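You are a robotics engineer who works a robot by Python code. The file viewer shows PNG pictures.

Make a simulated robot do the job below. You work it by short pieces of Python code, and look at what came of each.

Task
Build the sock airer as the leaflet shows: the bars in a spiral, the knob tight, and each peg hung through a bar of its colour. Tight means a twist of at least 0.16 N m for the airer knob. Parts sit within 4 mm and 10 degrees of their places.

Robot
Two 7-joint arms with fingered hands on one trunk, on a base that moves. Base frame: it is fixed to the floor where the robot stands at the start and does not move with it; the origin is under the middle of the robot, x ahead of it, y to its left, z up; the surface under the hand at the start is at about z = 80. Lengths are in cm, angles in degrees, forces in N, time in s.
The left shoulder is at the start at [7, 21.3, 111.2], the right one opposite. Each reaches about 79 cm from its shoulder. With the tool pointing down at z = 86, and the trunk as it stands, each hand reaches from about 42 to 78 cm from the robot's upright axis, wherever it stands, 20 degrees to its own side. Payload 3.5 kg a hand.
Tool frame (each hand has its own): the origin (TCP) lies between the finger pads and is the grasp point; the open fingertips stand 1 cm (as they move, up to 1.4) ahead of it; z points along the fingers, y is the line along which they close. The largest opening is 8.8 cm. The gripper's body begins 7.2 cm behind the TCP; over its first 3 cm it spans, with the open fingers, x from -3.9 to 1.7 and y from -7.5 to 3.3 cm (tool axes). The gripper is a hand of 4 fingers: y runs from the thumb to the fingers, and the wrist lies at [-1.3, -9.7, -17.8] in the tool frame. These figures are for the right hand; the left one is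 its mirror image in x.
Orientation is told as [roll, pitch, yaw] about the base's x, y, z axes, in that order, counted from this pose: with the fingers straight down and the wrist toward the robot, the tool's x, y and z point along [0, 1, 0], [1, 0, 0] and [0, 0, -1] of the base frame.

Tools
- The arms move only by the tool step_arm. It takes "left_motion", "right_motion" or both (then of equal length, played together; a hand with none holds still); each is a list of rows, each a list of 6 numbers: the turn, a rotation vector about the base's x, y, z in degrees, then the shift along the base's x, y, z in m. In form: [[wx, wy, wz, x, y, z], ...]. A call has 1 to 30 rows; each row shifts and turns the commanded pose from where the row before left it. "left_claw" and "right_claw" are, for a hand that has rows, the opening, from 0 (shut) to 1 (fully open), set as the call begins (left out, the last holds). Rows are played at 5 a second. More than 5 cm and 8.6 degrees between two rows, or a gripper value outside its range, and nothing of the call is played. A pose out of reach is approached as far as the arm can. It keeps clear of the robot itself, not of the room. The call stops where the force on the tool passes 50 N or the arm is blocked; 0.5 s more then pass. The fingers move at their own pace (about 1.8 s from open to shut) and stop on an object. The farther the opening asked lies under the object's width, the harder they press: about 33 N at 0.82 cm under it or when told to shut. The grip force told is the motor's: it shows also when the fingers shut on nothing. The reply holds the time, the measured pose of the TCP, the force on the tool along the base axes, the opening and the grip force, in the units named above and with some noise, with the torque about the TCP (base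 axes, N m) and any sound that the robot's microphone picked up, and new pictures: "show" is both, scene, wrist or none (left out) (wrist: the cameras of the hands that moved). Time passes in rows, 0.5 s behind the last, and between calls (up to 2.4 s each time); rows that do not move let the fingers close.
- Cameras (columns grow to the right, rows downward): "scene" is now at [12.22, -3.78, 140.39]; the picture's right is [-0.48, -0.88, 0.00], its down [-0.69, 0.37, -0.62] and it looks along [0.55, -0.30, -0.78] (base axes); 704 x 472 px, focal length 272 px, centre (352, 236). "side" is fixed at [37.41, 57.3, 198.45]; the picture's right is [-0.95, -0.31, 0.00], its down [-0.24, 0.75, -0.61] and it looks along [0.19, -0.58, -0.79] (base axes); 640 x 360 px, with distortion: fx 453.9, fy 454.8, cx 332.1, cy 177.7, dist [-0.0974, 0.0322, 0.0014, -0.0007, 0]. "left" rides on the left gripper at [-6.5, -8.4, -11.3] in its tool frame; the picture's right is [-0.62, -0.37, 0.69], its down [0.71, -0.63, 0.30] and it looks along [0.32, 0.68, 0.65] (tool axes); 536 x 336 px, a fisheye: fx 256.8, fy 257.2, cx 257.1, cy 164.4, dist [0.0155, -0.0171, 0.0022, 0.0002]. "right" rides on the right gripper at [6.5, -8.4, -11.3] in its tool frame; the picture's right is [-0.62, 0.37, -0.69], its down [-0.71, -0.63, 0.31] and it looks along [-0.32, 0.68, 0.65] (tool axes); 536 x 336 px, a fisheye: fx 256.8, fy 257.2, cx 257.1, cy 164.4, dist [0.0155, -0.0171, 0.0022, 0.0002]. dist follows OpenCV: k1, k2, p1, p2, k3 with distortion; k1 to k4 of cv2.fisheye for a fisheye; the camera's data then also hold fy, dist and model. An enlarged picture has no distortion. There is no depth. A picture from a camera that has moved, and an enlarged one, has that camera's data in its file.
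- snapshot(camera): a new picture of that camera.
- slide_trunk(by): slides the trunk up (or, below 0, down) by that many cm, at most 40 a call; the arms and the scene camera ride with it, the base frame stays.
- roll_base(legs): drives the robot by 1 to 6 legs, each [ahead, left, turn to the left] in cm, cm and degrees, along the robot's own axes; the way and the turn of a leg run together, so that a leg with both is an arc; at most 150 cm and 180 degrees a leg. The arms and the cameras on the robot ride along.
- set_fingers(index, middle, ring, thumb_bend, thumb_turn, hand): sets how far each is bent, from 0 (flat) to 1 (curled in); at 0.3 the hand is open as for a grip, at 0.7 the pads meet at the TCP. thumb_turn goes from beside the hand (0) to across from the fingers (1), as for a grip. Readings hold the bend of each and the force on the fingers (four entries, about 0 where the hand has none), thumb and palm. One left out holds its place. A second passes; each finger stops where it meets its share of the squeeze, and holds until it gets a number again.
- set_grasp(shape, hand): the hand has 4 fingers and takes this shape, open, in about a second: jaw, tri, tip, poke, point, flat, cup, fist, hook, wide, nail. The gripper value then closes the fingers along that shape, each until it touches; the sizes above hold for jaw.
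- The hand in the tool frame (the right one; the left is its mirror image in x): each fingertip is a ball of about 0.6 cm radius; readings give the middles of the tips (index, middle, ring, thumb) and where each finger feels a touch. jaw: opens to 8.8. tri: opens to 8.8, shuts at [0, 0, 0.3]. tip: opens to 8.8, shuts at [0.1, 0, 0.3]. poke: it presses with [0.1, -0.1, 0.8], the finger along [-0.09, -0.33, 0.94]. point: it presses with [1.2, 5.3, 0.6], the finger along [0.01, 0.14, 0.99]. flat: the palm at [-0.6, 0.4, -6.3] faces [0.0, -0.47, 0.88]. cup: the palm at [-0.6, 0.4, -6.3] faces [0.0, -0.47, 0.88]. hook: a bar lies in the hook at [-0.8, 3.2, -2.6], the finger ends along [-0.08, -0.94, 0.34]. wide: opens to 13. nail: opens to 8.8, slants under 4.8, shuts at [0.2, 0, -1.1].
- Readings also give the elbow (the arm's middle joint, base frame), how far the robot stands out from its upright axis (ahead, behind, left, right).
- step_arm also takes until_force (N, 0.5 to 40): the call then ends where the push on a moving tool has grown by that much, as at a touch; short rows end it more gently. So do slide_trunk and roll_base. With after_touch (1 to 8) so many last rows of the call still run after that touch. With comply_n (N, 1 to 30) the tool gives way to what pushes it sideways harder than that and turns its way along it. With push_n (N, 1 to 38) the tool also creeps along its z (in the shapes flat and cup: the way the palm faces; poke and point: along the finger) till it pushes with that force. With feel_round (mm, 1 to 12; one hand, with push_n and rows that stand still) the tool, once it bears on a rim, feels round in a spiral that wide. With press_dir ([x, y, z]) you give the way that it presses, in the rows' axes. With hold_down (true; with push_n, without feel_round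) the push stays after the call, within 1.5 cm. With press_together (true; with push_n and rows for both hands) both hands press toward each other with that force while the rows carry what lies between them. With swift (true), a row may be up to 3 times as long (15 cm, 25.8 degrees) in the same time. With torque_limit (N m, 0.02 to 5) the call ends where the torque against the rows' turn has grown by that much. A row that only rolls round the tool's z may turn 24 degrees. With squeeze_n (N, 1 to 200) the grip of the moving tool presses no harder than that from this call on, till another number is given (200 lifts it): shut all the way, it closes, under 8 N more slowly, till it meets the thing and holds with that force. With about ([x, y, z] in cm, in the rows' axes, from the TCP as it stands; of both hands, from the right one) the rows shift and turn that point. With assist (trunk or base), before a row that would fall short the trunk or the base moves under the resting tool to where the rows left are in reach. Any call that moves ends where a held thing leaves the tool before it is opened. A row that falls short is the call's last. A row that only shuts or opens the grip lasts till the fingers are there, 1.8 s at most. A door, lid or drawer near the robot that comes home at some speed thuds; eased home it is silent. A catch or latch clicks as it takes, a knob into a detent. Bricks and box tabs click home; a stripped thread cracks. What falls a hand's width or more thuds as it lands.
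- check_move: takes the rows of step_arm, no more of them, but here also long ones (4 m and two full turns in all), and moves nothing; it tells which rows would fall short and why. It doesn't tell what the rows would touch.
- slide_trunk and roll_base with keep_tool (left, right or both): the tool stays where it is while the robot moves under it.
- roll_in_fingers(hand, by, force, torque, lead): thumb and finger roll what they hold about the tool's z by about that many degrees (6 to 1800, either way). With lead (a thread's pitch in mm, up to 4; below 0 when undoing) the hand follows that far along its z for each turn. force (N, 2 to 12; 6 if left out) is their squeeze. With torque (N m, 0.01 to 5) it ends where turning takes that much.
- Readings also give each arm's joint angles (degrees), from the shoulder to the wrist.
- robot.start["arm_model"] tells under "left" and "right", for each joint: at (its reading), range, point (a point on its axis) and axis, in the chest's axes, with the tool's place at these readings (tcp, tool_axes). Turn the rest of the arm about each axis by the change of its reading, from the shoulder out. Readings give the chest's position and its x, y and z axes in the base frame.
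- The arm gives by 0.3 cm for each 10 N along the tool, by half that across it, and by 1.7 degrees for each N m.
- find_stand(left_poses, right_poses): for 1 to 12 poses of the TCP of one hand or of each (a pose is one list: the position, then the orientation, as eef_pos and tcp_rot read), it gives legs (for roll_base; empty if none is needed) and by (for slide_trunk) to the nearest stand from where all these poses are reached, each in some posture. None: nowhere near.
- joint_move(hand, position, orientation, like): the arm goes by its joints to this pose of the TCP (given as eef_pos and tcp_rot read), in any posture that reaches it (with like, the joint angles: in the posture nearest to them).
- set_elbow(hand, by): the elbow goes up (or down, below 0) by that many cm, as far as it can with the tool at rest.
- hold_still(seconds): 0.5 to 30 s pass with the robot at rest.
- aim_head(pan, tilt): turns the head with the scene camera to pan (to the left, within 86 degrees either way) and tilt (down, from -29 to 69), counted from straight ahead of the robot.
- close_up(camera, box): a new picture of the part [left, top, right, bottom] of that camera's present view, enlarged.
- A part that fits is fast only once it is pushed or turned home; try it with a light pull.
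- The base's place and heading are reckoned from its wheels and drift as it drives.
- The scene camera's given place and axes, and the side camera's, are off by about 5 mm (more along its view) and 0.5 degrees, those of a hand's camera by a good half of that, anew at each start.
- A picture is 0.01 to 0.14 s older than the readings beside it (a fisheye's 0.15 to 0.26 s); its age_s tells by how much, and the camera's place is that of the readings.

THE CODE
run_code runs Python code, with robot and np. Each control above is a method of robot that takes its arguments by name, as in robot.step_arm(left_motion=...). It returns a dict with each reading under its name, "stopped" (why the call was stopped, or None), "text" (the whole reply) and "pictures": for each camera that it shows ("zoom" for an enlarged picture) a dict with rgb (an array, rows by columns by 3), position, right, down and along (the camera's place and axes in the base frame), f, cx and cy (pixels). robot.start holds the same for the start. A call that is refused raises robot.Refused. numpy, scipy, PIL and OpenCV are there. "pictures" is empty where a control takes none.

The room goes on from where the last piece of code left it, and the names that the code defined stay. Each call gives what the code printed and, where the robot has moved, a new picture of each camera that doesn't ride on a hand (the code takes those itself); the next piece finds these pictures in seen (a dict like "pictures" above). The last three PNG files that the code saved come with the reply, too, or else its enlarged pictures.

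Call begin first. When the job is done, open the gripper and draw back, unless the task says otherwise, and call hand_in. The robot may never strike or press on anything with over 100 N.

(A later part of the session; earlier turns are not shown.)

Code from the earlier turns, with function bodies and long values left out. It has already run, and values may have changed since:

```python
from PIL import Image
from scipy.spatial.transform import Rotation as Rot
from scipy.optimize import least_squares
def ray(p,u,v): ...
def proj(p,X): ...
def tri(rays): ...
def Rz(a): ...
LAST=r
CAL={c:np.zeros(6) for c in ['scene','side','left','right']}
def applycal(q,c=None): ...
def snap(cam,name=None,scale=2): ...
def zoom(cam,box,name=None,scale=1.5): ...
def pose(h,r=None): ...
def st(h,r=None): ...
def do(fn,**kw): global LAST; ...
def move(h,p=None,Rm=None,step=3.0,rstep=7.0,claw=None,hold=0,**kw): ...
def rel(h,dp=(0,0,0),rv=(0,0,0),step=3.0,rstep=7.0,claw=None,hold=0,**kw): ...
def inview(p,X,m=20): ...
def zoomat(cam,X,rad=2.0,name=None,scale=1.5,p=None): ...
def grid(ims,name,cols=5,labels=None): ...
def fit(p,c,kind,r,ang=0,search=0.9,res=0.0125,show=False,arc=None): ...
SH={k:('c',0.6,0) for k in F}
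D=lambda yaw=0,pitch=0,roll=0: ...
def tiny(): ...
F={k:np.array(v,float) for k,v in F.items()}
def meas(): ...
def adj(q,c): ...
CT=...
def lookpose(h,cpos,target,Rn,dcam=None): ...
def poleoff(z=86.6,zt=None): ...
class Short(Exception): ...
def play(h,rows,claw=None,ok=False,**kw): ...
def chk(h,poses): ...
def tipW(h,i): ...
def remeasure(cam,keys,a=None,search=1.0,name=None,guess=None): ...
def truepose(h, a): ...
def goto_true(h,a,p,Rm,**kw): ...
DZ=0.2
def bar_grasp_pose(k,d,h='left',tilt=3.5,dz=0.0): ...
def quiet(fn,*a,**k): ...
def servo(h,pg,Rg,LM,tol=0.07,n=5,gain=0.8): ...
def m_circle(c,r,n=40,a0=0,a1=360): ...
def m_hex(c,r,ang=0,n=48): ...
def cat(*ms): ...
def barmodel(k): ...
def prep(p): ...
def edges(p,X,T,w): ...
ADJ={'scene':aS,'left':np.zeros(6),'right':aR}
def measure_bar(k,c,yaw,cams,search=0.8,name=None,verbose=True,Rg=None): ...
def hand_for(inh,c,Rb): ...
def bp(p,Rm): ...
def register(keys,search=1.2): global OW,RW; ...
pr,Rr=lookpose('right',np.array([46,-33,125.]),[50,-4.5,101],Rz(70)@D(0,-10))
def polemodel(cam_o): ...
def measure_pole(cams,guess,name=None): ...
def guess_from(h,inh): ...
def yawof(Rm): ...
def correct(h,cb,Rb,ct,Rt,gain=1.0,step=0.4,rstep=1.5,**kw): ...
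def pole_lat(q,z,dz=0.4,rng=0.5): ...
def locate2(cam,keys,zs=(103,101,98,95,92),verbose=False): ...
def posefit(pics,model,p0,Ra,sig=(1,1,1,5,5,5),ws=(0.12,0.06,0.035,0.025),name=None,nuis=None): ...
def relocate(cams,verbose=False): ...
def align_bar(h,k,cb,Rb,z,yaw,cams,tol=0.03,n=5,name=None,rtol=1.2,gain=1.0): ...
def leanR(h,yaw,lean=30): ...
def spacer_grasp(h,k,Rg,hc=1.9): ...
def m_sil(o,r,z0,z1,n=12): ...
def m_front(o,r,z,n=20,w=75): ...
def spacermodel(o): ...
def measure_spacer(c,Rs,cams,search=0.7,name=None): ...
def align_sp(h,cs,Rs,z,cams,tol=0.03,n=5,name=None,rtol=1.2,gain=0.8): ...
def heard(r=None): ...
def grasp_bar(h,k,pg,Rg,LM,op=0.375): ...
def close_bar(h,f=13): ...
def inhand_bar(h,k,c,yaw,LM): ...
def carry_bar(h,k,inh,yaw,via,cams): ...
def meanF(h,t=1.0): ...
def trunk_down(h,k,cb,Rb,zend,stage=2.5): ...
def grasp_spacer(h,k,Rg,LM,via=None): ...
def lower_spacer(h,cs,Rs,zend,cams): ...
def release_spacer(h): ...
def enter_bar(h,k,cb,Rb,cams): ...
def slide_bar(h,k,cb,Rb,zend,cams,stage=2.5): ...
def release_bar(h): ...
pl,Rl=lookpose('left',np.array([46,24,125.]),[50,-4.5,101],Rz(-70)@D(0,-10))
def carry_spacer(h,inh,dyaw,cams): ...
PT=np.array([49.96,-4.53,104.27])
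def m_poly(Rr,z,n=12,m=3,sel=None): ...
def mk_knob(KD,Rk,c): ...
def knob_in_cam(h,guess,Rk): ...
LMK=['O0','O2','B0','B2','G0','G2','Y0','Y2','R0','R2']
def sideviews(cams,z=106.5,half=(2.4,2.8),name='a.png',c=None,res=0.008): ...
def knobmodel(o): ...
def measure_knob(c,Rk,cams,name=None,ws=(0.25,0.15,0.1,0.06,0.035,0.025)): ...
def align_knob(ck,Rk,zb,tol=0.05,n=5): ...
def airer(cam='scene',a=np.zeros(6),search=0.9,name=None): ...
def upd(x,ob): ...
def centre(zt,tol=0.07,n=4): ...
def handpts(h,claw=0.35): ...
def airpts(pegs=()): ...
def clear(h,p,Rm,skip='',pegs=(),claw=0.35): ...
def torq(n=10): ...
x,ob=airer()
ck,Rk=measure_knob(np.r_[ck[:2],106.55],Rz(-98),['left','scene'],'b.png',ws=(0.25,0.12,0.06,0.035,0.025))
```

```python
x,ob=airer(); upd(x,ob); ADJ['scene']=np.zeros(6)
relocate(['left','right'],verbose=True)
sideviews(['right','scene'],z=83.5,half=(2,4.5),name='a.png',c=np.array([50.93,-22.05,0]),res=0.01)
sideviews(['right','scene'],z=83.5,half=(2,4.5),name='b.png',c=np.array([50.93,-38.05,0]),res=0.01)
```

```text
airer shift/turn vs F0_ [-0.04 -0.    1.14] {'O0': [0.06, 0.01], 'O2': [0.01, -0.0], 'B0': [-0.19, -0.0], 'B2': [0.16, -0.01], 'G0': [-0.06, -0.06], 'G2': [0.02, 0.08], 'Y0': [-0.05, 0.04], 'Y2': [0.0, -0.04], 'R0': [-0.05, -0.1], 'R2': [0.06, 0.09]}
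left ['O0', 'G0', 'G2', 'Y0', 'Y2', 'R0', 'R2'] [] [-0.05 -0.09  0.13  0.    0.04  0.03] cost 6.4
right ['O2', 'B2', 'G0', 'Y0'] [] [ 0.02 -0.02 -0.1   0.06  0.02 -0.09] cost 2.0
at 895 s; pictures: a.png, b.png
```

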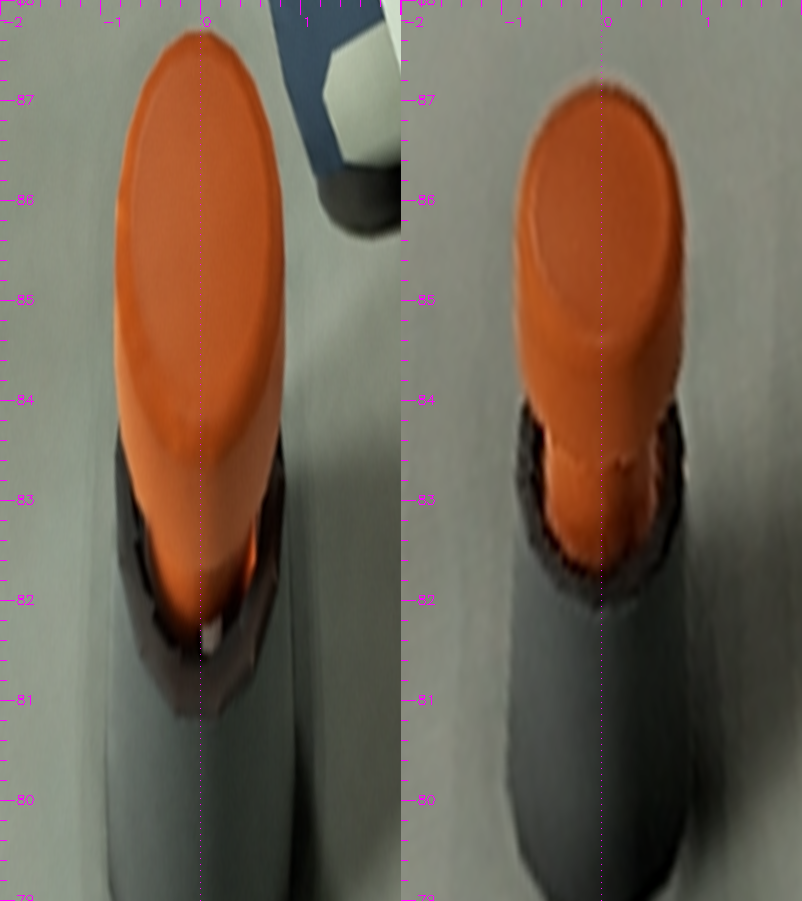

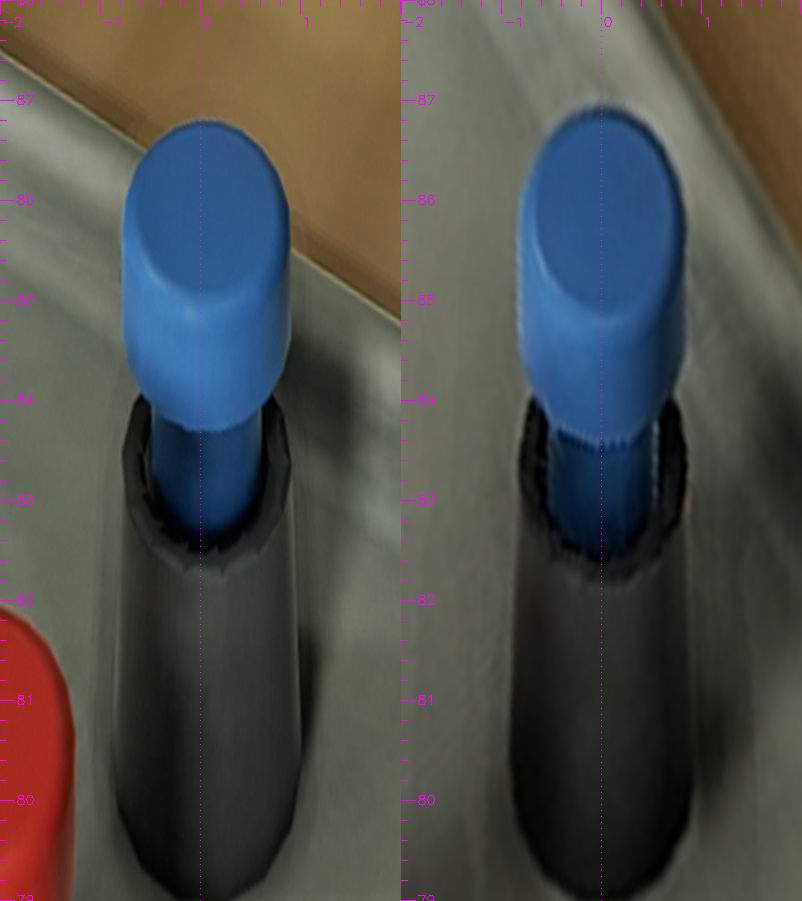

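```python
for k in LMK:
    for h in('right','left'):
        out=[]
        for lean in(0,15,-15):
            row=[]
            for yaw in range(-90,121,30):
                y_=yaw if h=='right' else -yaw
                Rm=leanR(h,y_,lean); p=F[k]+[0,0,1.0]-0.3*Rm[:,2]
                row.append('%4.1f'%clear(h,p,Rm,k[0],claw=0.3)[0])
            out.append('%3d: '%lean+' '.join(row))
        print(k,h[0],' | '.join(out))
print(list(range(-90,121,30)))
```

```text
O0 r   0:  1.8  1.9  1.6  2.4  1.3  0.9  0.8  1.7 |  15:  1.5  1.2  0.1  1.2  0.8  0.8  1.0  2.7 | -15:  2.0  2.5  3.2  3.2  1.7  0.8  0.8  0.4
O0 l   0:  0.8  0.9  1.3  2.4  3.3  2.0  1.4  1.3 |  15:  0.8  0.8  1.7  3.2  4.3  2.7  1.7  1.3 | -15:  1.1  0.5  0.8  1.6  1.9  1.5  0.9  1.2
O2 r   0:  0.8  1.8  3.6  2.4  1.4  1.3  1.9  1.9 |  15:  1.1  2.8  4.5  3.1  1.9  1.3  1.6  1.2 | -15:  0.9  0.5  2.0  1.6  0.9  1.2  2.2  2.6
O2 l   0:  1.4  1.3  1.7  2.5  2.6  2.0  0.8  0.9 |  15:  1.8  1.3  0.1  1.2  1.2  0.8  0.9  0.9 | -15:  0.9  1.2  2.4  3.8  4.0  2.9  1.2  0.6
B0 r   0:  0.8 -0.3 -0.3  0.2 -1.0 -2.0 -2.1 -1.6 |  15:  0.8 -0.4 -0.7 -0.8 -2.7 -2.9 -1.3  0.2 | -15:  0.8  0.7  1.4  2.4  1.2 -0.6 -2.1 -2.1
B0 l   0: -2.0 -1.3 -1.6  1.1  1.2  0.7  0.7 -0.2 |  15: -1.9 -0.9 -1.0  3.5  3.3  2.0  0.8 -0.1 | -15: -1.9 -2.2 -1.7 -0.5 -0.7 -0.4  0.7  0.8
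B2 r   0: -2.0 -1.6  0.8  2.4  1.4  0.9  1.0 -0.0 |  15: -1.4  0.3  2.9  4.6  3.5  2.2  1.1 -0.2 | -15: -2.0 -2.2 -1.5 -0.3 -0.9 -0.1  1.0  1.0
B2 l   0:  1.0 -0.0 -0.1  0.5 -0.8 -2.0 -2.0 -1.2 |  15:  1.1 -0.1 -0.9 -0.9 -2.6 -2.9 -1.9 -0.9 | -15:  1.0  1.1  1.7  2.7  1.5 -0.4 -1.9 -2.2
G0 r   0: -0.9 -2.1 -2.0 -2.3  0.0  2.1  1.2  0.7 |  15: -2.6 -2.7 -0.8 -1.2  2.7  4.3  3.3  2.0 | -15:  1.3 -0.4 -2.0 -2.2 -1.7 -0.5 -0.8 -0.4
G0 l   0: -0.2  0.2 -1.0 -2.1 -2.1 -2.4  0.1  2.2 |  15: -0.8 -0.8 -2.7 -2.7 -0.7 -1.2  2.9  4.4 | -15:  1.4  2.4  1.2 -0.5 -2.0 -2.1 -1.6 -0.5
G2 r   0:  1.4  0.9  1.0 -0.1 -0.1  0.4 -0.8 -2.0 |  15:  3.5  2.1  1.0 -0.1 -0.9 -0.8 -2.7 -2.7 | -15: -0.8 -0.2  1.0  1.0  1.6  2.6  1.5 -0.4
G2 l   0:  0.2  2.3  1.3  0.9  1.0 -0.1 -0.1  0.4 |  15:  2.9  4.6  3.4  2.1  1.0 -0.2 -0.9 -0.8 | -15: -1.6 -0.3 -0.9 -0.2  1.0  1.0  1.6  2.6
Y0 r   0:  2.4  2.3  2.6 -0.3  0.3  0.7  1.4  3.1 |  15:  1.0  0.9 -0.1 -0.8  0.2  0.9  2.5  4.7 | -15:  3.2  3.6  3.3  1.9  0.5 -0.3  0.0  1.5
Y0 l   0:  1.3 -0.2  0.4  0.6  1.5  3.8  3.1  3.1 |  15: -0.1 -0.6  0.5  1.9  3.3  4.8  3.6  3.0 | -15:  1.9  0.9  0.3 -0.4  0.1  2.1  2.5  3.1
Y2 r   0:  1.4  3.2  2.9  2.8  3.1  3.0  2.4  2.2 |  15:  2.6  4.7  3.4  2.8  2.6  2.1  1.1  0.8 | -15: -0.0  1.5  2.5  2.4  2.4  3.1  3.1  3.6
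Y2 l   0:  3.1  3.0  2.3  2.3  3.2  2.0  1.3 -0.1 |  15:  3.6  3.0  1.7  0.8  1.2  0.2 -0.0 -0.5 | -15:  2.4  3.1  2.5  2.8  3.9  4.0  1.9  1.0
R0 r   0:  2.6  1.3  0.9  1.4  2.7  3.7  2.3  1.2 |  15:  1.8  0.9  0.8  1.7  2.7  3.7  2.7  1.6 | -15:  2.8  1.8  0.9  0.8  1.9  3.2  1.7  0.9
R0 l   0:  2.8  3.1  2.7  1.4  0.9  1.3  2.6  3.7 |  15:  2.1  1.9  1.9  0.8  0.9  1.8  2.8  3.7 | -15:  2.8  3.7  2.7  1.7  0.8  0.9  1.8  3.3
R2 r   0:  2.4  1.3  0.9  1.7  2.7  3.0  2.7  1.4 |  15:  2.8  1.6  1.1  1.3  2.0  1.8  1.9  0.9 | -15:  1.8  1.0  0.9  1.9  2.7  3.7  2.8  1.8
R2 l   0:  2.7  3.7  2.4  1.2  1.1  1.8  2.8  3.1 |  15:  2.8  3.7  2.7  1.6  1.0  1.4  2.0  1.9 | -15:  1.9  3.3  1.8  0.8  1.0  2.0  2.8  3.7
[-90, -60, -30, 0, 30, 60, 90, 120]
at 895 s; pictures: none, as the robot has not moved
```

```python
HR,HH,SR,PLEN=0.83,1.2,0.54,5.4
def m_back(o,r,z,n=20,w=80):
    a=np.degrees(np.arctan2(o[1],o[0]))+180; return m_circle([0,0,z],r,n,a-w,a+w)
def topr(o):
    # far silhouette of the rounded top edge
    el=np.arctan2(o[2],np.hypot(o[0],o[1])); c=0.15
    return HR-c+c*np.sin(el),-c+c*np.cos(el)
def headmodel(o):
    r,z=topr(o); return cat(m_back(o,r,z,18,65),m_sil(o,HR,-0.2,-HH+0.05,8),m_front(o,HR,-HH,14,65))
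PEG={}
cols=[['O','B','O','R','B'],['G','Y','G','R','Y']]
for i,x_ in enumerate((50.93,44.4)):
    for j in range(5): PEG['%s%d%d'%(cols[i][j],i,j)]=np.array([x_,-22.05-4*j,85.85])
def fithead(cam,c,a=None,ps=None,name=None,ws=(0.3,0.2,0.1,0.05,0.03)):
    q=zoomat(cam,c-[0,0,0.6],rad=1.8,p=ps); qa=adj(dict(q),ADJ[cam] if a is None else a)
    X,_,inl,_=posefit([qa],headmodel,c,np.eye(3),sig=(1,1,.002,.01,.01,.01),ws=ws,name=name,nuis={cam:(.001,.001,.001)})
    g,n=map(int,inl[1:].split('/'))
    return dict(X=X,q=g/max(n,1),uv=proj(qa,X),p={k:v for k,v in q.items() if k!='rgb'},pa={k:v for k,v in qa.items() if k!='rgb'})
ims=[]
for k,c in PEG.items():
    os_=[]
    for cam in('scene','right'):
        ps=snap(cam)
        if not inview(ps,c): continue
        o=fithead(cam,c,ps=ps,name='a.png'); ims.append(np.array(Image.open('a.png'))[:240,:240,:3]); os_.append(o)
    print(k,[(o['X'].round(2).tolist(),round(o['q'],2)) for o in os_], tri([ray(o['pa'],*o['uv']) for o in os_])[0] if len(os_)==2 else '')
    if os_[0]['q']>0.5: PEG[k]=os_[0]['X']
grid(ims,'a.png',6)
```

```text
O00 [([50.96, -22.06, 85.85], 0.75), ([50.93, -22.04, 85.85], 0.79)] [ 50.88 -22.03  85.99]
B01 [([50.96, -26.06, 85.85], 0.77), ([50.93, -26.08, 85.85], 0.44)] [ 50.87 -26.03  86.  ]
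O02 [([50.95, -30.06, 85.85], 0.75), ([50.92, -30.1, 85.85], 0.73)] [ 50.81 -29.98  86.13]
R03 [([50.95, -34.07, 85.85], 0.65), ([50.91, -34.1, 85.85], 0.58)] [ 50.83 -33.99  86.06]
B04 [([50.95, -38.07, 85.85], 0.56), ([50.91, -38.11, 85.85], 0.67)] [ 50.85 -37.99  86.03]
G10 [([44.48, -22.04, 85.85], 0.69), ([44.4, -22.01, 85.85], 0.96)] [ 44.37 -21.99  86.08]
Y11 [([44.47, -26.05, 85.85], 0.69)] 
G12 [([44.47, -30.05, 85.85], 0.83)] 
R13 [([44.45, -34.05, 85.85], 0.71)] 
Y14 [([44.46, -38.07, 85.85], 0.46)]
at 895 s; pictures: a.png
```

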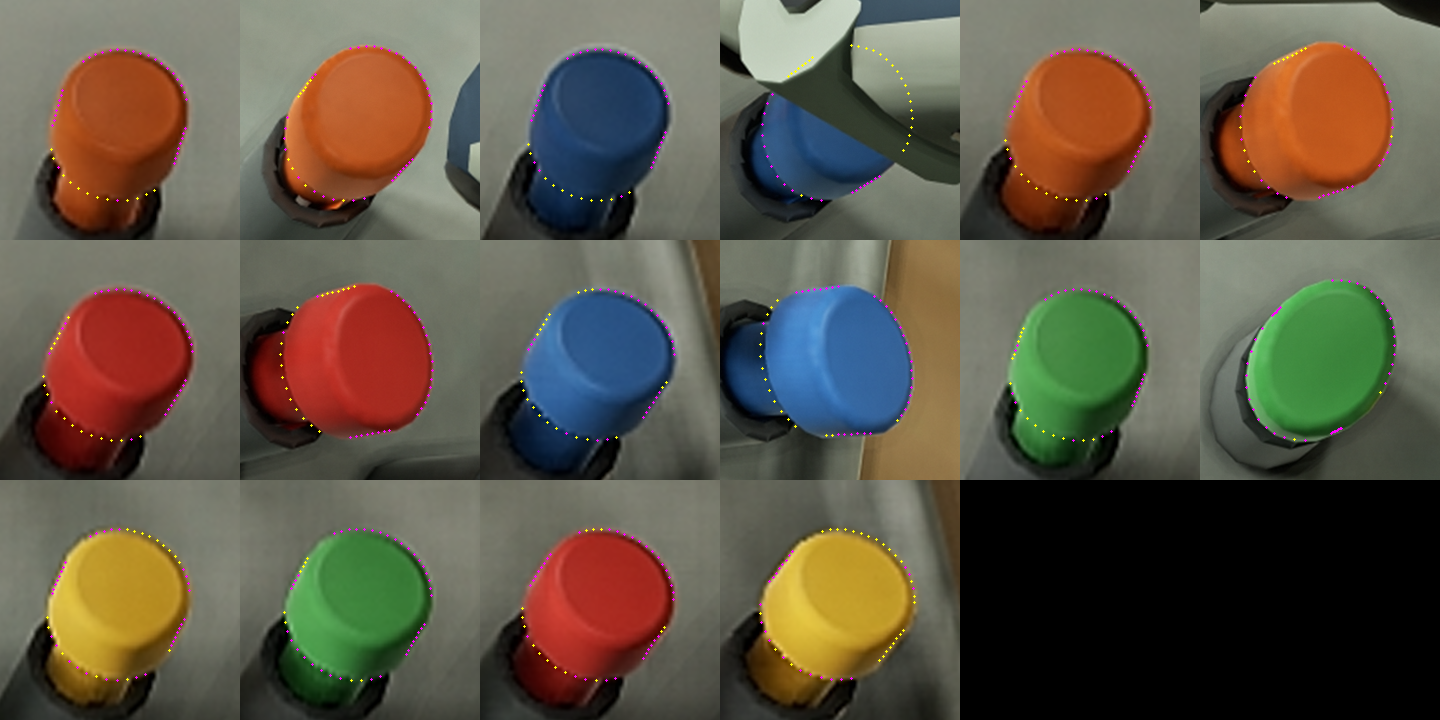

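```python
for k in PEG: PEG[k]=PEG[k]+[-0.02,0,0]
STAND=set(PEG); HUNG=[]
def handpts(h,claw=0.3,Rm=None,peg=False):
    g=claw*8.8/2+0.6; P=[]
    def seg(a,b,r,n=6):
        for t in np.linspace(0,1,n): P.append((np.array(a)*(1-t)+np.array(b)*t,r))
    seg((0.75,g,0.3),(0.9,g+1.3,-3),0.75); seg((0.9,g+1.3,-3),(1,2.3,-7.5),1.0)
    seg((-0.75,g,0.3),(-0.8,g+1.3,-3),0.75); seg((-0.8,g+1.3,-3),(-1,2.3,-7.5),1.0)
    seg((0,-g,0.3),(0,-g-1.3,-3),0.8); seg((0,-g-1.3,-3),(0.3,-4.5,-7),1.4)
    seg((-2.3,0,-5.2),(-2.8,2.5,-4.5),1.0,3)
    for x in(-2.9,-1,0.9):
        for y in np.linspace(-6.5,2.3,6):
            for z in(-8.2,-10): P.append((np.array([x,y,z]),1.1))
    seg((-1,-4,-11),(-1.3,-9.7,-17.8),3.6); seg((2,-7,-14),(6.5,-8.4,-11.3),1.5); P.append((np.array([6.5,-8.4,-11.3]),2.3))
    seg((-1.3,-9.7,-17.8),(-1.3,-14,-25),4.5,3)
    A=np.array([p for p,r in P]); r=np.array([r for p,r in P])
    if h=='left': A[:,0]*=-1
    return A,r
def obst(skip=()):
    B,nm=airpts(HUNG); B=list(B)
    for k in STAND:
        for z in(0,-1.2,-3):
            for an in np.arange(0,360,45): B.append(PEG[k]+[0.85*np.cos(np.radians(an)),0.85*np.sin(np.radians(an)),z]); nm.append(k)
    keep=[i for i,n in enumerate(nm) if n not in skip]
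    return np.array(B)[keep],[nm[i] for i in keep]
def clear(h,p,Rm,skip=(),claw=0.3,peg=False,ob=None):
    A,r=handpts(h,claw); W=p+A@Rm.T; B,nm=ob or obst(skip)
    if peg:
        c=p+0.3*Rm[:,2]; W=np.vstack([W,[c-[0,0,z] for z in(0,1,2,3,4.3)]]); r=np.r_[r,.85,.55,.55,.55,.55]; A=np.vstack([A,np.full((5,3),99.)])
    d=np.linalg.norm(W[:,None]-B[None],axis=2)-r[:,None]; i,j=np.unravel_index(d.argmin(),d.shape); return round(float(d.min()),1),nm[j],A[i].round(1).tolist()
def pathclear(h,way,skip=(),claw=0.3,peg=False,start=None):
    p0,Ra=start or pose(h); ob=obst(skip); out=[]
    for p,Rm in way:
        rv=Rot.from_matrix(Rm@Ra.T).as_rotvec(); n=int(max(np.linalg.norm(p-p0)/1.0,np.degrees(np.linalg.norm(rv))/5,2))
        out.append(min(clear(h,p0+(p-p0)*t-[0,0,DZ],Rot.from_rotvec(rv*t).as_matrix()@Ra,claw=claw,peg=peg,ob=ob) for t in np.linspace(0,1,n+1)))
        p0,Ra=np.array(p),Rm
    return out
def gpose(c,Rm): return c+[0,0,-0.6+DZ]-0.3*Rm[:,2]
for k in sorted(PEG):
    for lean in(12,-15):
        ob=obst([k])
        print(k,lean,' '.join('%4.1f'%clear('right',gpose(PEG[k],leanR('right',y,lean))-[0,0,DZ],leanR('right',y,lean),claw=0.3,ob=ob)[0] for y in range(-30,91,15)))
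print(list(range(-30,91,15)))
```

```text
B01 12  1.0  1.6  2.2  1.7  1.2  0.8  0.4  0.2  0.2
B01 -15  1.2  1.7  2.2  1.5  0.9  0.3 -0.0  0.1  0.2
B04 12  1.9  2.2  2.3  1.7  1.2  0.8  0.4  0.2  0.4
B04 -15  1.6  2.2  2.2  1.5  0.9  0.3 -0.0  0.1  0.4
G10 12  1.0  1.6  2.2  1.6  1.2  1.1  0.6  0.3 -0.0
G10 -15 -0.9  0.7  0.8  0.9  1.2  1.3  0.9  0.5  0.2
G12 12  1.0  1.6  2.2  1.7  1.2  0.8  0.4  0.2  0.2
G12 -15  1.2  1.7  2.2  1.5  0.9  0.3 -0.0  0.1  0.2
O00 12  1.0  1.6  2.2  2.3  1.7  1.1  0.4 -0.3 -0.5
O00 -15 -1.0  0.0  0.4  1.0  0.2 -0.7 -0.6 -0.8 -0.6
O02 12  1.0  1.6  2.2  1.7  1.2  0.8  0.4  0.2  0.2
O02 -15  1.2  1.7  2.2  1.5  0.9  0.3 -0.0  0.1  0.2
R03 12  1.0  1.6  2.2  1.7  1.2  0.8  0.4  0.2  0.2
R03 -15  1.2  1.7  2.2  1.5  0.9  0.3 -0.0  0.1  0.2
R13 12  1.0  1.6  2.3  1.7  1.2  0.8  0.4  0.2  0.2
R13 -15  1.3  1.8  2.2  1.5  0.8  0.3 -0.0  0.1  0.2
Y11 12  1.0  1.6  2.2  1.7  1.2  0.8  0.4  0.2  0.2
Y11 -15  1.1  1.7  2.2  1.5  0.9  0.3 -0.0  0.1  0.2
Y14 12  1.9  2.4  2.2  1.7  1.2  0.7  0.3  0.2  0.4
Y14 -15  1.6  2.3  2.2  1.5  0.8  0.3 -0.1  0.1  0.4
[-30, -15, 0, 15, 30, 45, 60, 75, 90]
at 895 s; pictures: none, as the robot has not moved
```

```python
PLAN=[('G10','G0',12,60),('G12','G2',-15,55),('B01','B2',12,0),('B04','B0',-17,0),('O00','O2',8,-15),('O02','O0',-12,-10),('R13','R0',0,60),('R03','R2',-8,55),('Y11','Y2',0,15),('Y14','Y0',-15,-40)]
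for k,hk,lean,yaw in PLAN:
    Rm=leanR('right',yaw,lean); p=gpose(F[hk]+[0,0,1.6],Rm); R0_=leanR('right',0,lean)
    print(k,hk,chk('right',[(gpose(PEG[k],R0_),R0_),(p+[0,0,6],Rm),(p,Rm)]),clear('right',p-[0,0,DZ],Rm,[hk[0]]),clear('right',p+[0,0,4.5],Rm,[hk[0]]))
print(LAST['right_joint angles'],LAST['right_elbow'],LAST['chest position'])
print({k:v['range'] for k,v in enumerate(robot.start['arm_model']['right']['joints'])} if 'joints' in robot.start['arm_model']['right'] else robot.start['arm_model']['right'])
```

```text
G10 G0 every row is in reach (3.9, 'R', [0.9, -1.2, -8.2]) (3.5, 'R', [0.9, 3.0, -3.9])
G12 G2 every row is in reach (2.5, 'R', [-2.9, 2.3, -8.2]) (1.9, 'R', [-2.8, 2.5, -4.5])
B01 B2 every row is in reach (4.2, 'O', [0.9, -1.2, -8.2]) (3.7, 'O', [0.9, 3.2, -3.0])
B04 B0 right hand would fall short: row 2, 3 (row 2: joint 2, 5 at its end (1 is at the shoulder); short by 8.3 cm and 0.0 degrees; no clear posture reaches the last pose from here; it does with the base 7.1 cm ahead and 7.1 to the left; it does with the tool turned by [28.0, -11.0, 0.0] degrees about the base axes; with assist the robot looks for a place from which the rows are in reach) (2.7, 'O', [-2.9, -1.2, -8.2]) (2.2, 'O', [-2.8, 2.5, -4.5])
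O00 O2 every row is in reach (3.3, 'R', [0.9, 3.2, -3.0]) (4.0, 'R', [0.8, 1.9, 0.3])
O02 O0 right hand would fall short: row 2, 3 (row 2: the arm would meet the robot's body; short by 5.4 cm and 1.0 degrees; another posture of the arm reaches the last pose; with assist the robot looks for a place from which the rows are in reach) (3.3, 'pole', [-2.8, 2.5, -4.5]) (4.4, 'R', [0.0, -1.9, 0.3])
R13 R0 every row is in reach (3.1, 'pole', [0.8, 1.9, 0.3]) (4.4, 'pole', [0.8, 1.9, 0.3])
R03 R2 every row is in reach (2.9, 'pole', [-0.8, 1.9, 0.3]) (4.3, 'pole', [-0.8, 1.9, 0.3])
Y11 Y2 every row is in reach (2.7, 'O', [-0.8, 3.2, -3.0]) (3.4, 'R', [0.9, 3.2, -3.0])
Y14 Y0 right hand would fall short: row 2, 3 (row 2: joint 2, 5 at its end (1 is at the shoulder); short by 11.0 cm and 10.0 degrees; no clear posture reaches the last pose from here; it does with the base 14.1 cm ahead and 14.1 to the left; it does with the tool turned by [15.0, -26.0, 0.0] degrees about the base axes; with assist the robot looks for a place from which the rows are in reach) (3.8, 'O', [0.0, -3.2, -3.0]) (5.1, 'R', [-0.8, 1.9, 0.3])
[123.8, 30.0, 18.5, 117.4, 1.0, 23.4, -16.1] [13.77, -57.42, 138.77] [-1.6, -14.01, 126.64]
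{'at': [161.53, 3.43, -31.36, 119.59, -23.82, -7.72, -18.14], 'range': [[-66.0, 170.0], [-23.0, 147.0], [-147.0, 147.0], [2.0, 144.0], [-84.0, 84.0], [-115.0, 115.0], [-172.0, 172.0]], 'point': [[6.7, -14.48, 0.04], [6.7, -21.23, 0.05], [9.48, -21.76, 8.44], [18.27, -24.49, 27.15], [32.2, -34.74, 13.0], [37.28, -35.04, 7.86], [40.61, -35.05, 3.48]], 'axis': [[0.0, -1.0, 0.0005], [0.9494, -0.0002, -0.3142], [0.3136, -0.0594, 0.9477], [0.5101, 0.8523, -0.1154], [-0.6683, 0.3082, -0.6771], [-0.2479, -0.9504, -0.188], [0.6052, -0.0004, -0.796]], 'slides': [False, False, False, False, False, False, False], 'tcp': [47.04, -33.79, -9.88], 'tool_axes': [[0.0, 1.0, -0.0004], [1.0, 0.0, 0.0043], [0.0043, -0.0004, -1.0]]}
at 895 s; pictures: scene, side
```

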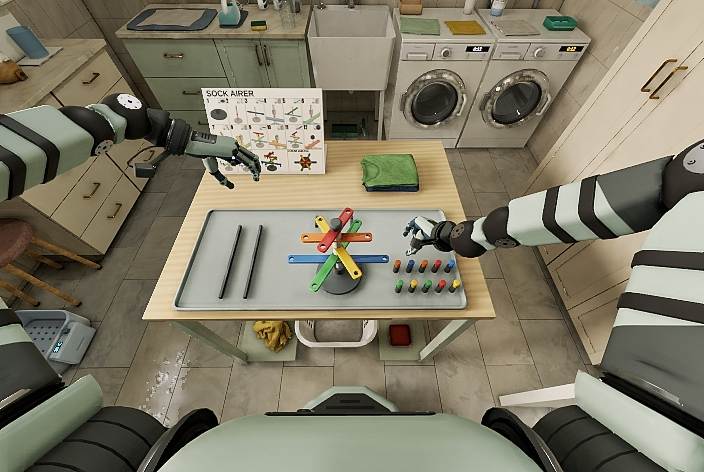

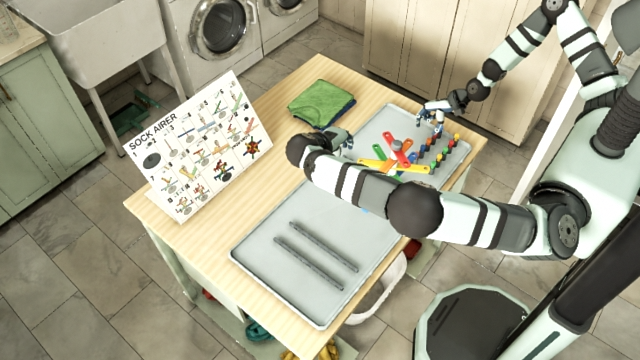

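```python
def locp(cam,verbose=False):
    ps=snap(cam); ob=[]
    for k in LMK:
        if k in HUNG or not inview(ps,F[k]): continue
        try: q=zoomat(cam,F[k],p=ps,rad=1.5)
        except robot.Refused: continue
        if q['f']<400: continue
        o=fit(q,F[k],*SH[k],search=0.6)
        if o is not None and o['q']>0.7 and abs(o['r']-SH[k][1])<0.04: o['k']=k; o['T']=F[k]; o['s']=0.02; ob.append(o)
    heads={k:PEG[k] for k in STAND}; heads.update({'h'+k:HEADS[k] for k in HUNG})
    for k,c in heads.items():
        if not inview(ps,c): continue
        try: o=fithead(cam,c,a=np.zeros(6),ps=ps)
        except robot.Refused: continue
        if o['p']['f']>400 and o['q']>0.55 and np.linalg.norm(o['X']-c)<0.5: o['k']=k; o['T']=c; o['s']=0.03; ob.append(o)
    def rs(c):
        out=[]
        for o in ob:
            q=applycal(dict(o['p']),CAL[cam]+c); oo,d=ray(q,*o['uv']); v=o['T']-oo; out+=list((v-(v@d)*d)/o['s'])
        return np.r_[out,c/np.array([.08]*3+[.12]*3)]
    c=least_squares(rs,np.zeros(6),loss='soft_l1').x
    s=least_squares(rs,c,loss='cauchy',f_scale=2); ADJ[cam]=s.x
    if verbose: print(cam,[o['k'] for o in ob],s.x,'cost %.1f'%s.cost)
    return s.x
HEADS={}
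def servo2(h,pg,Rg,tol=0.1,n=4,gain=0.7):
    for i in range(n+1):
        a=locp(h); tp,tR=truepose(h,a); e=pg-tp
        if (abs(e[2])<tol and np.linalg.norm(e[:2])<1.3*tol) or i==n: break
        rel(h,e*gain,step=0.3,hold=2)
    print('servo',i,'err',e,'rot',Rot.from_matrix(Rg@tR.T).as_rotvec(degrees=True))
def over(h,k,lean,yaw=0):
    Rg=leanR(h,yaw,lean); pg=gpose(PEG[k],Rg)
    move(h,pg+[0,0,2.2],Rg,step=2,rstep=6,claw=0.33,hold=3)
    a=locp(h,True); goto_true(h,a,pg+[0,0,1.0],Rg,hold=2)
    a=locp(h,True); goto_true(h,a,pg,Rg,step=0.5,hold=2); servo2(h,pg,Rg); st(h)
    return pg,Rg
do('set_grasp',shape='tri',hand='right'); rel('right',claw=0.33,hold=6)
Rg=leanR('right',0,12); pg=gpose(PEG['G10'],Rg)
way=[(np.array([45,-24,95.]),Rg),(pg+[0,0,2.2],Rg)]
print(pathclear('right',way,claw=0.33),chk('right',way))
move('right',*way[0],step=2)
pg,Rg=over('right','G10',12)
zoomat('right',PEG['G10']-[0,0,1],rad=3.2,name='a.png');
```

```text
[(6.0, 'B', [0.8, 2.1, 0.3]), (1.2, 'G10', [0.0, -2.1, 0.3])] every row is in reach
right ['B2', 'G12', 'R13', 'Y14'] [-0.07  0.   -0.03 -0.03 -0.03  0.06] cost 1.0
right ['B2', 'G10', 'G12', 'R13', 'Y14'] [-0.   -0.08 -0.03  0.05 -0.01  0.07] cost 1.1
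servo 2 err [-0.01 -0.1   0.04] rot [ 0.14 -0.04 -0.37]
right pos [ 44.34 -22.04  85.72] eul [11.8  0.1  0.3] F [ 0.9  0.4 -0.6] T [ 0.01 -0.02  0.01] gap 2.79 grip 0.0 ff [0.0, 0.1, 0.0, 0.0, 0.1, 0.0] | stop: None
   > right joints allow a turn about the tool's z of: [250.0, -210.0]
   > stops so far: 2
at 905 s; pictures: scene, side, a.png
```

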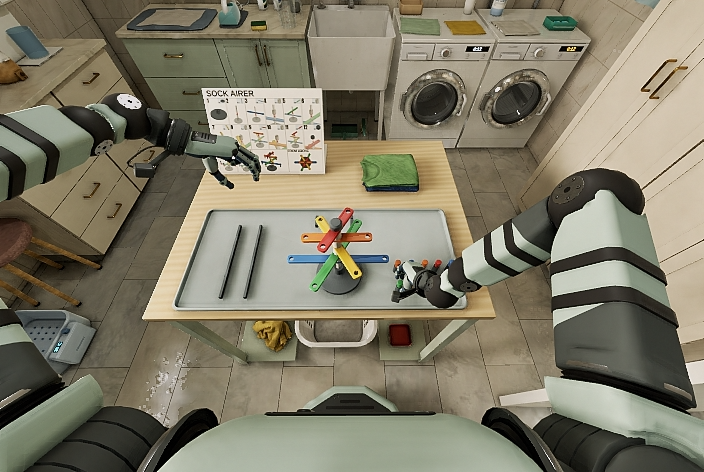

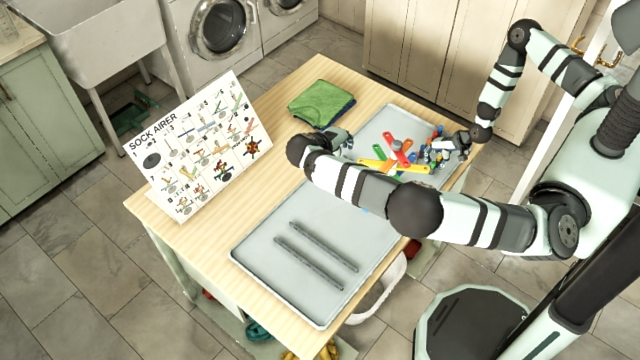

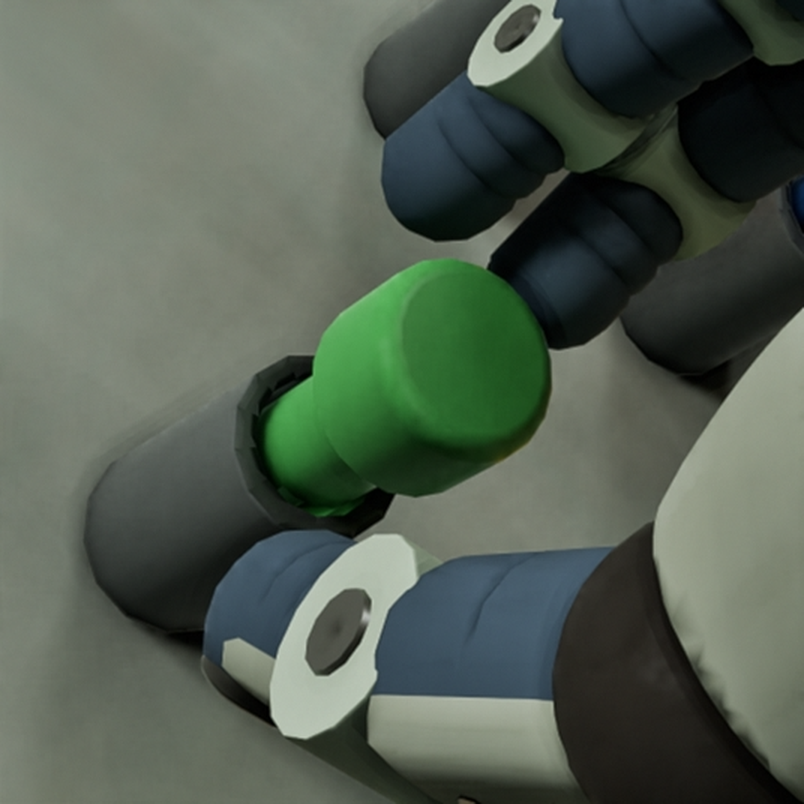

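```python
def grab(h,sq=5):
    rel(h,claw=0.22,hold=3); rel(h,claw=0.0,hold=8,squeeze_n=sq); st(h); print(LAST[h+'_touch'],LAST[h+'_fingertips'],meanF(h,1.0))
grab('right')
zoomat('right',PEG['G10']-[0,0,1],rad=3.2,name='a.png');
```

```text
right pos [ 44.35 -22.04  85.72] eul [11.8  0.1  0.3] F [ 0.3 -0.4  0.4] T [-0.03  0.01 -0.02] gap 1.0 grip 5.4 ff [3.3, 2.1, 0.0, 0.0, 5.0, 0.0] | stop: None
   > right joints allow a turn about the tool's z of: [250.0, -210.0]
   > stops so far: 2
[[0.47, 0.71, 0.37], [-0.53, 0.8, 0.46], None, [0.04, -0.86, 0.16]] [[0.72, 1.01, 0.43], [-0.79, 1.15, 0.26], [-2.12, -0.43, -5.4], [0.02, -1.26, 0.17]] [0.46 0.41 0.38]
at 910 s; pictures: scene, side, a.png
```

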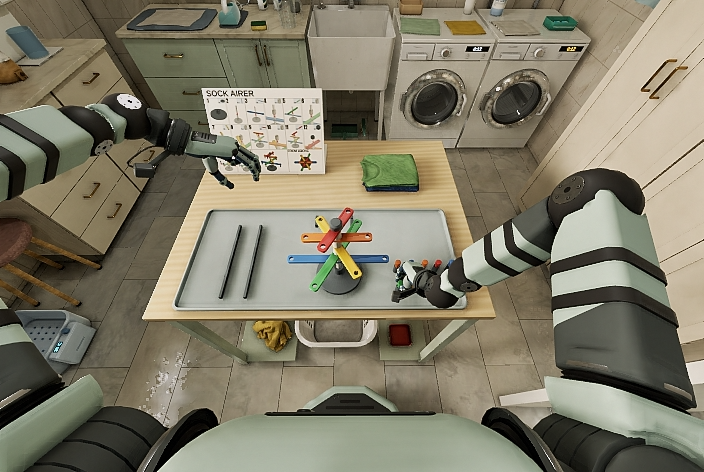

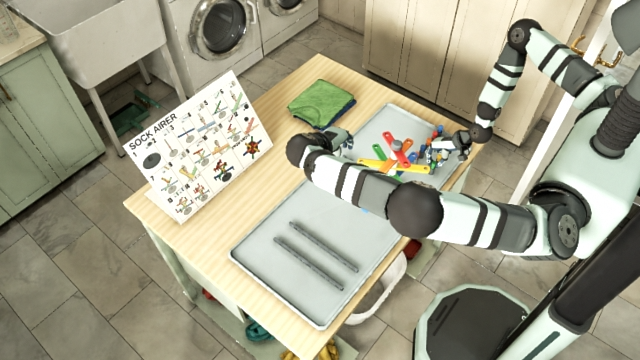

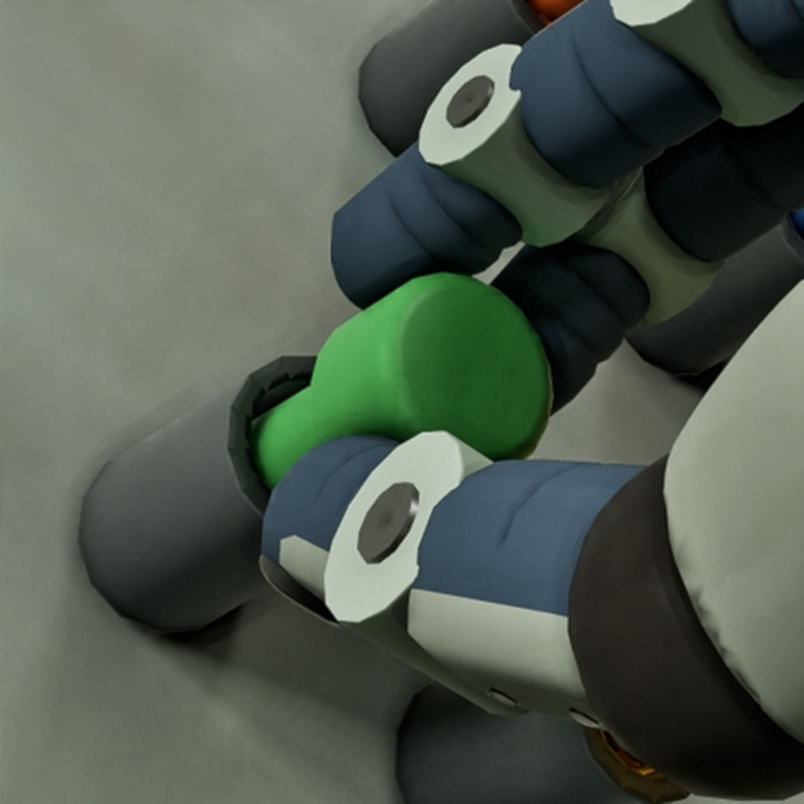

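```python
r=rel('right',(0,0,3.6),step=0.4,until_force=4); st('right'); print(heard())
rel('right',(0,0,1.5),step=0.5,hold=3); print(LAST['right_touch'],LAST['right_fingertips'])
locp('right',True)
c=PEG['G10']+[0,0,5.1]
STAND.discard('G10')
sideviews(['right','scene','side'] if False else ['right','scene'],z=c[2]-2.6,half=(2,4.5),name='a.png',c=c,res=0.01)
zoomat('right',c-[0,0,2.5],rad=3.5,name='b.png');
```

```text
right pos [ 44.35 -22.1   89.34] eul [11.8  0.1  0.2] F [-0.5 -0.2  0.1] T [0.04 0.   0.02] gap 0.96 grip 5.0 ff [3.4, 1.9, 0.0, 0.0, 5.2, 0.0] | stop: None
   > right joints allow a turn about the tool's z of: [240.0, -210.0]
   > stops so far: 2
[]
[[0.45, 0.67, 0.33], [-0.53, 0.8, 0.4], None, [0.15, -0.82, 0.27]] [[0.72, 1.01, 0.43], [-0.79, 1.15, 0.26], [-2.12, -0.43, -5.4], [0.06, -1.23, 0.35]]
right ['B2', 'G12', 'R13', 'Y14', 'B04'] [ 0.1   0.03  0.01 -0.03  0.05  0.03] cost 1.6
at 914 s; pictures: scene, side, a.png, b.png
```

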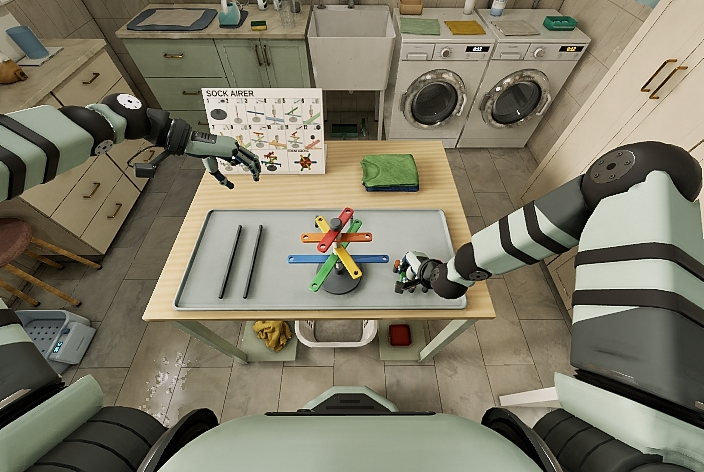

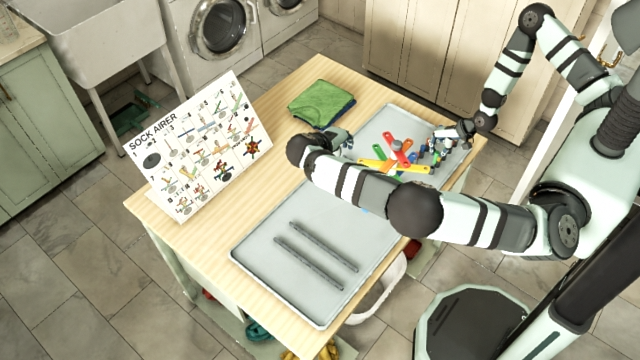

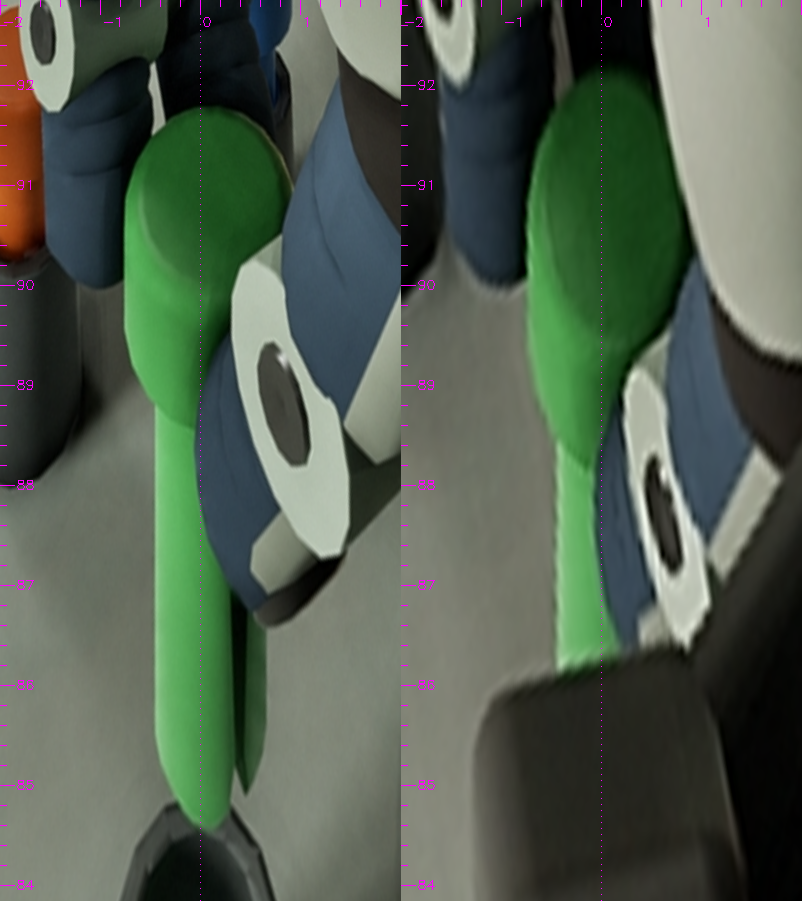

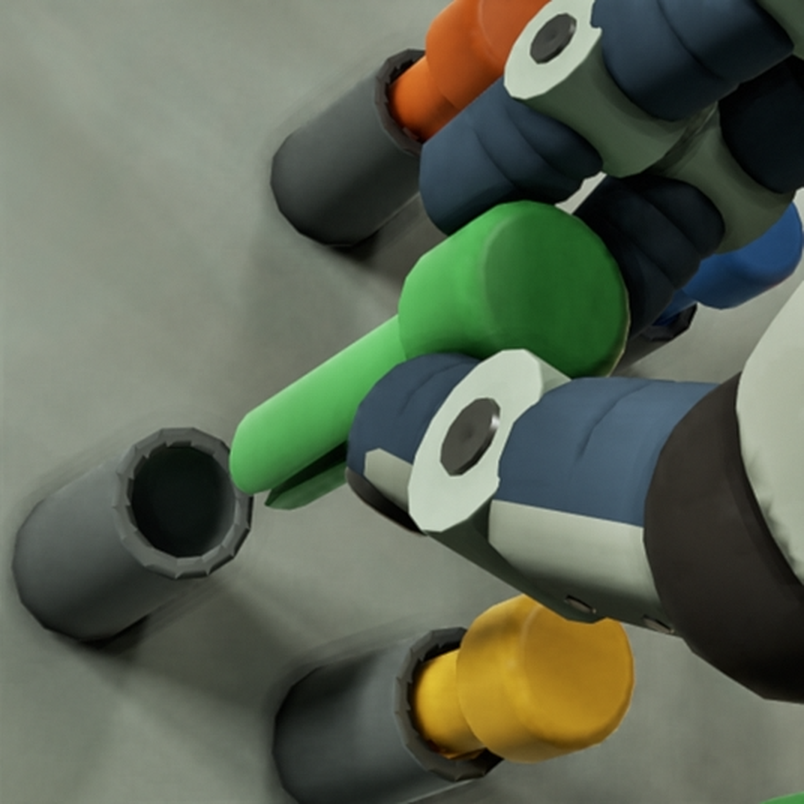

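```python
print(snap('left')['position'])
def inhand(h,c,Rp):
    tp,tR=truepose(h,ADJ[h]); return (c-tp)@tR,tR.T@Rp
INH=inhand('right',c+[0,0,0],np.eye(3)); print(INH[0])
po,Ro=lookpose('left',np.array([63,25,112.]),F['G0']+[0,0,2],D(-75)); print(po,Ro[:,2],chk('left',[(po,Ro)]),pathclear('left',[(po,Ro)],claw=0.5))
def holdpose(hk,yaw,lean,gap):
    Rm=leanR('right',yaw,lean); ct=F[hk]+[0,0,PLEN+gap]; return ct-Rm@INH[0],Rm
pp,Rp=holdpose('G0',60,12,0.8)
way=[(np.array([45,-24,101.]),leanR('right',0,12)),(np.array([56,-21,102.]),leanR('right',45,12)),(pp+[1.5,-2,1.0],Rp),(pp,Rp)]
print(pp,pathclear('right',way,peg=True,claw=0.15),chk('right',way))
```

```text
[ 46.46  24.25 124.56]
[ 0.13  0.16 -0.06]
[ 68.24  12.21 104.96] [-0.18 -0.49 -0.85] left hand would fall short: row 1 (row 1: the arm would meet the robot's body; short by 8.3 cm and 9.0 degrees; no clear posture reaches the last pose from here; it does with the base 20.0 cm ahead and 0.0 to the left; with assist the robot looks for a place from which the rows are in reach) [(14.2, 'Y', [-0.8, 2.8, 0.3])]
[ 59.7  -10.24  99.58] [(2.7, 'Y11', [99.0, 99.0, 99.0]), (7.0, 'O', [0.8, 1.3, 0.3]), (2.0, 'G', [99.0, 99.0, 99.0]), (0.8, 'G', [99.0, 99.0, 99.0])] every row is in reach
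at 914 s; pictures: scene, side
```

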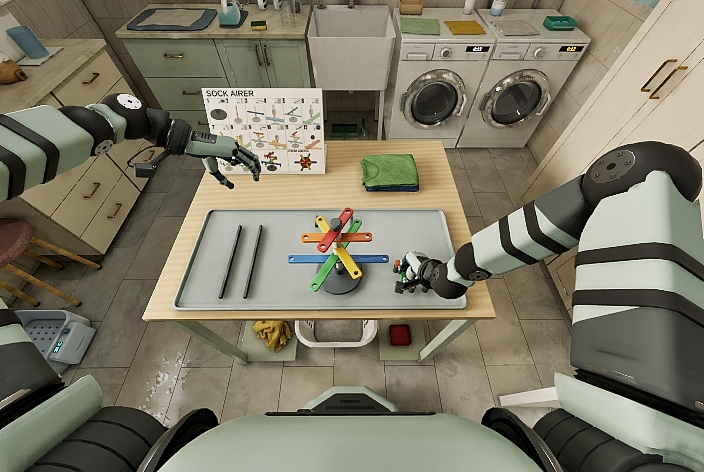

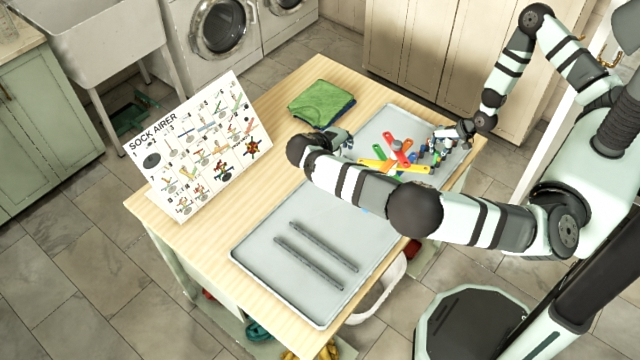

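```python
for p_ in([62,12,106],[60,12,106],[58,12,105]):
    for R_ in (Rl,D(-60,-15,-6),D(-45,-15,-10)):
        print(p_,chk('left',[(np.array(p_,float),R_)])[:90],(np.array(p_)+R_@CT['left'][0]).round(1))
for p_,R_ in way: move('right',p_,R_,step=1.5,rstep=4)
st('right')
```

```text
[62, 12, 106] every row is in reach [ 54.1  21.5 115.4]
[62, 12, 106] every row is in reach [ 51.8  19.1 115.3]
[62, 12, 106] every row is in reach [ 50.9  16.8 115.7]
[60, 12, 106] every row is in reach [ 52.1  21.5 115.4]
[60, 12, 106] every row is in reach [ 49.8  19.1 115.3]
[60, 12, 106] every row is in reach [ 48.9  16.8 115.7]
[58, 12, 105] every row is in reach [ 50.1  21.5 114.4]
[58, 12, 105] every row is in reach [ 47.8  19.1 114.3]
[58, 12, 105] every row is in reach [ 46.9  16.8 114.7]
right pos [ 59.55 -10.19  99.69] eul [12.   0.  59.9] F [-0.8  0.4  0.1] T [-0.02 -0.02 -0.03] gap 0.97 grip 5.2 ff [3.3, 2.1, 0.0, 0.0, 4.8, 0.0] | stop: None
   > right joints allow a turn about the tool's z of: [100.0, -30.0]
   > stops so far: 2
at 922 s; pictures: scene, side
```

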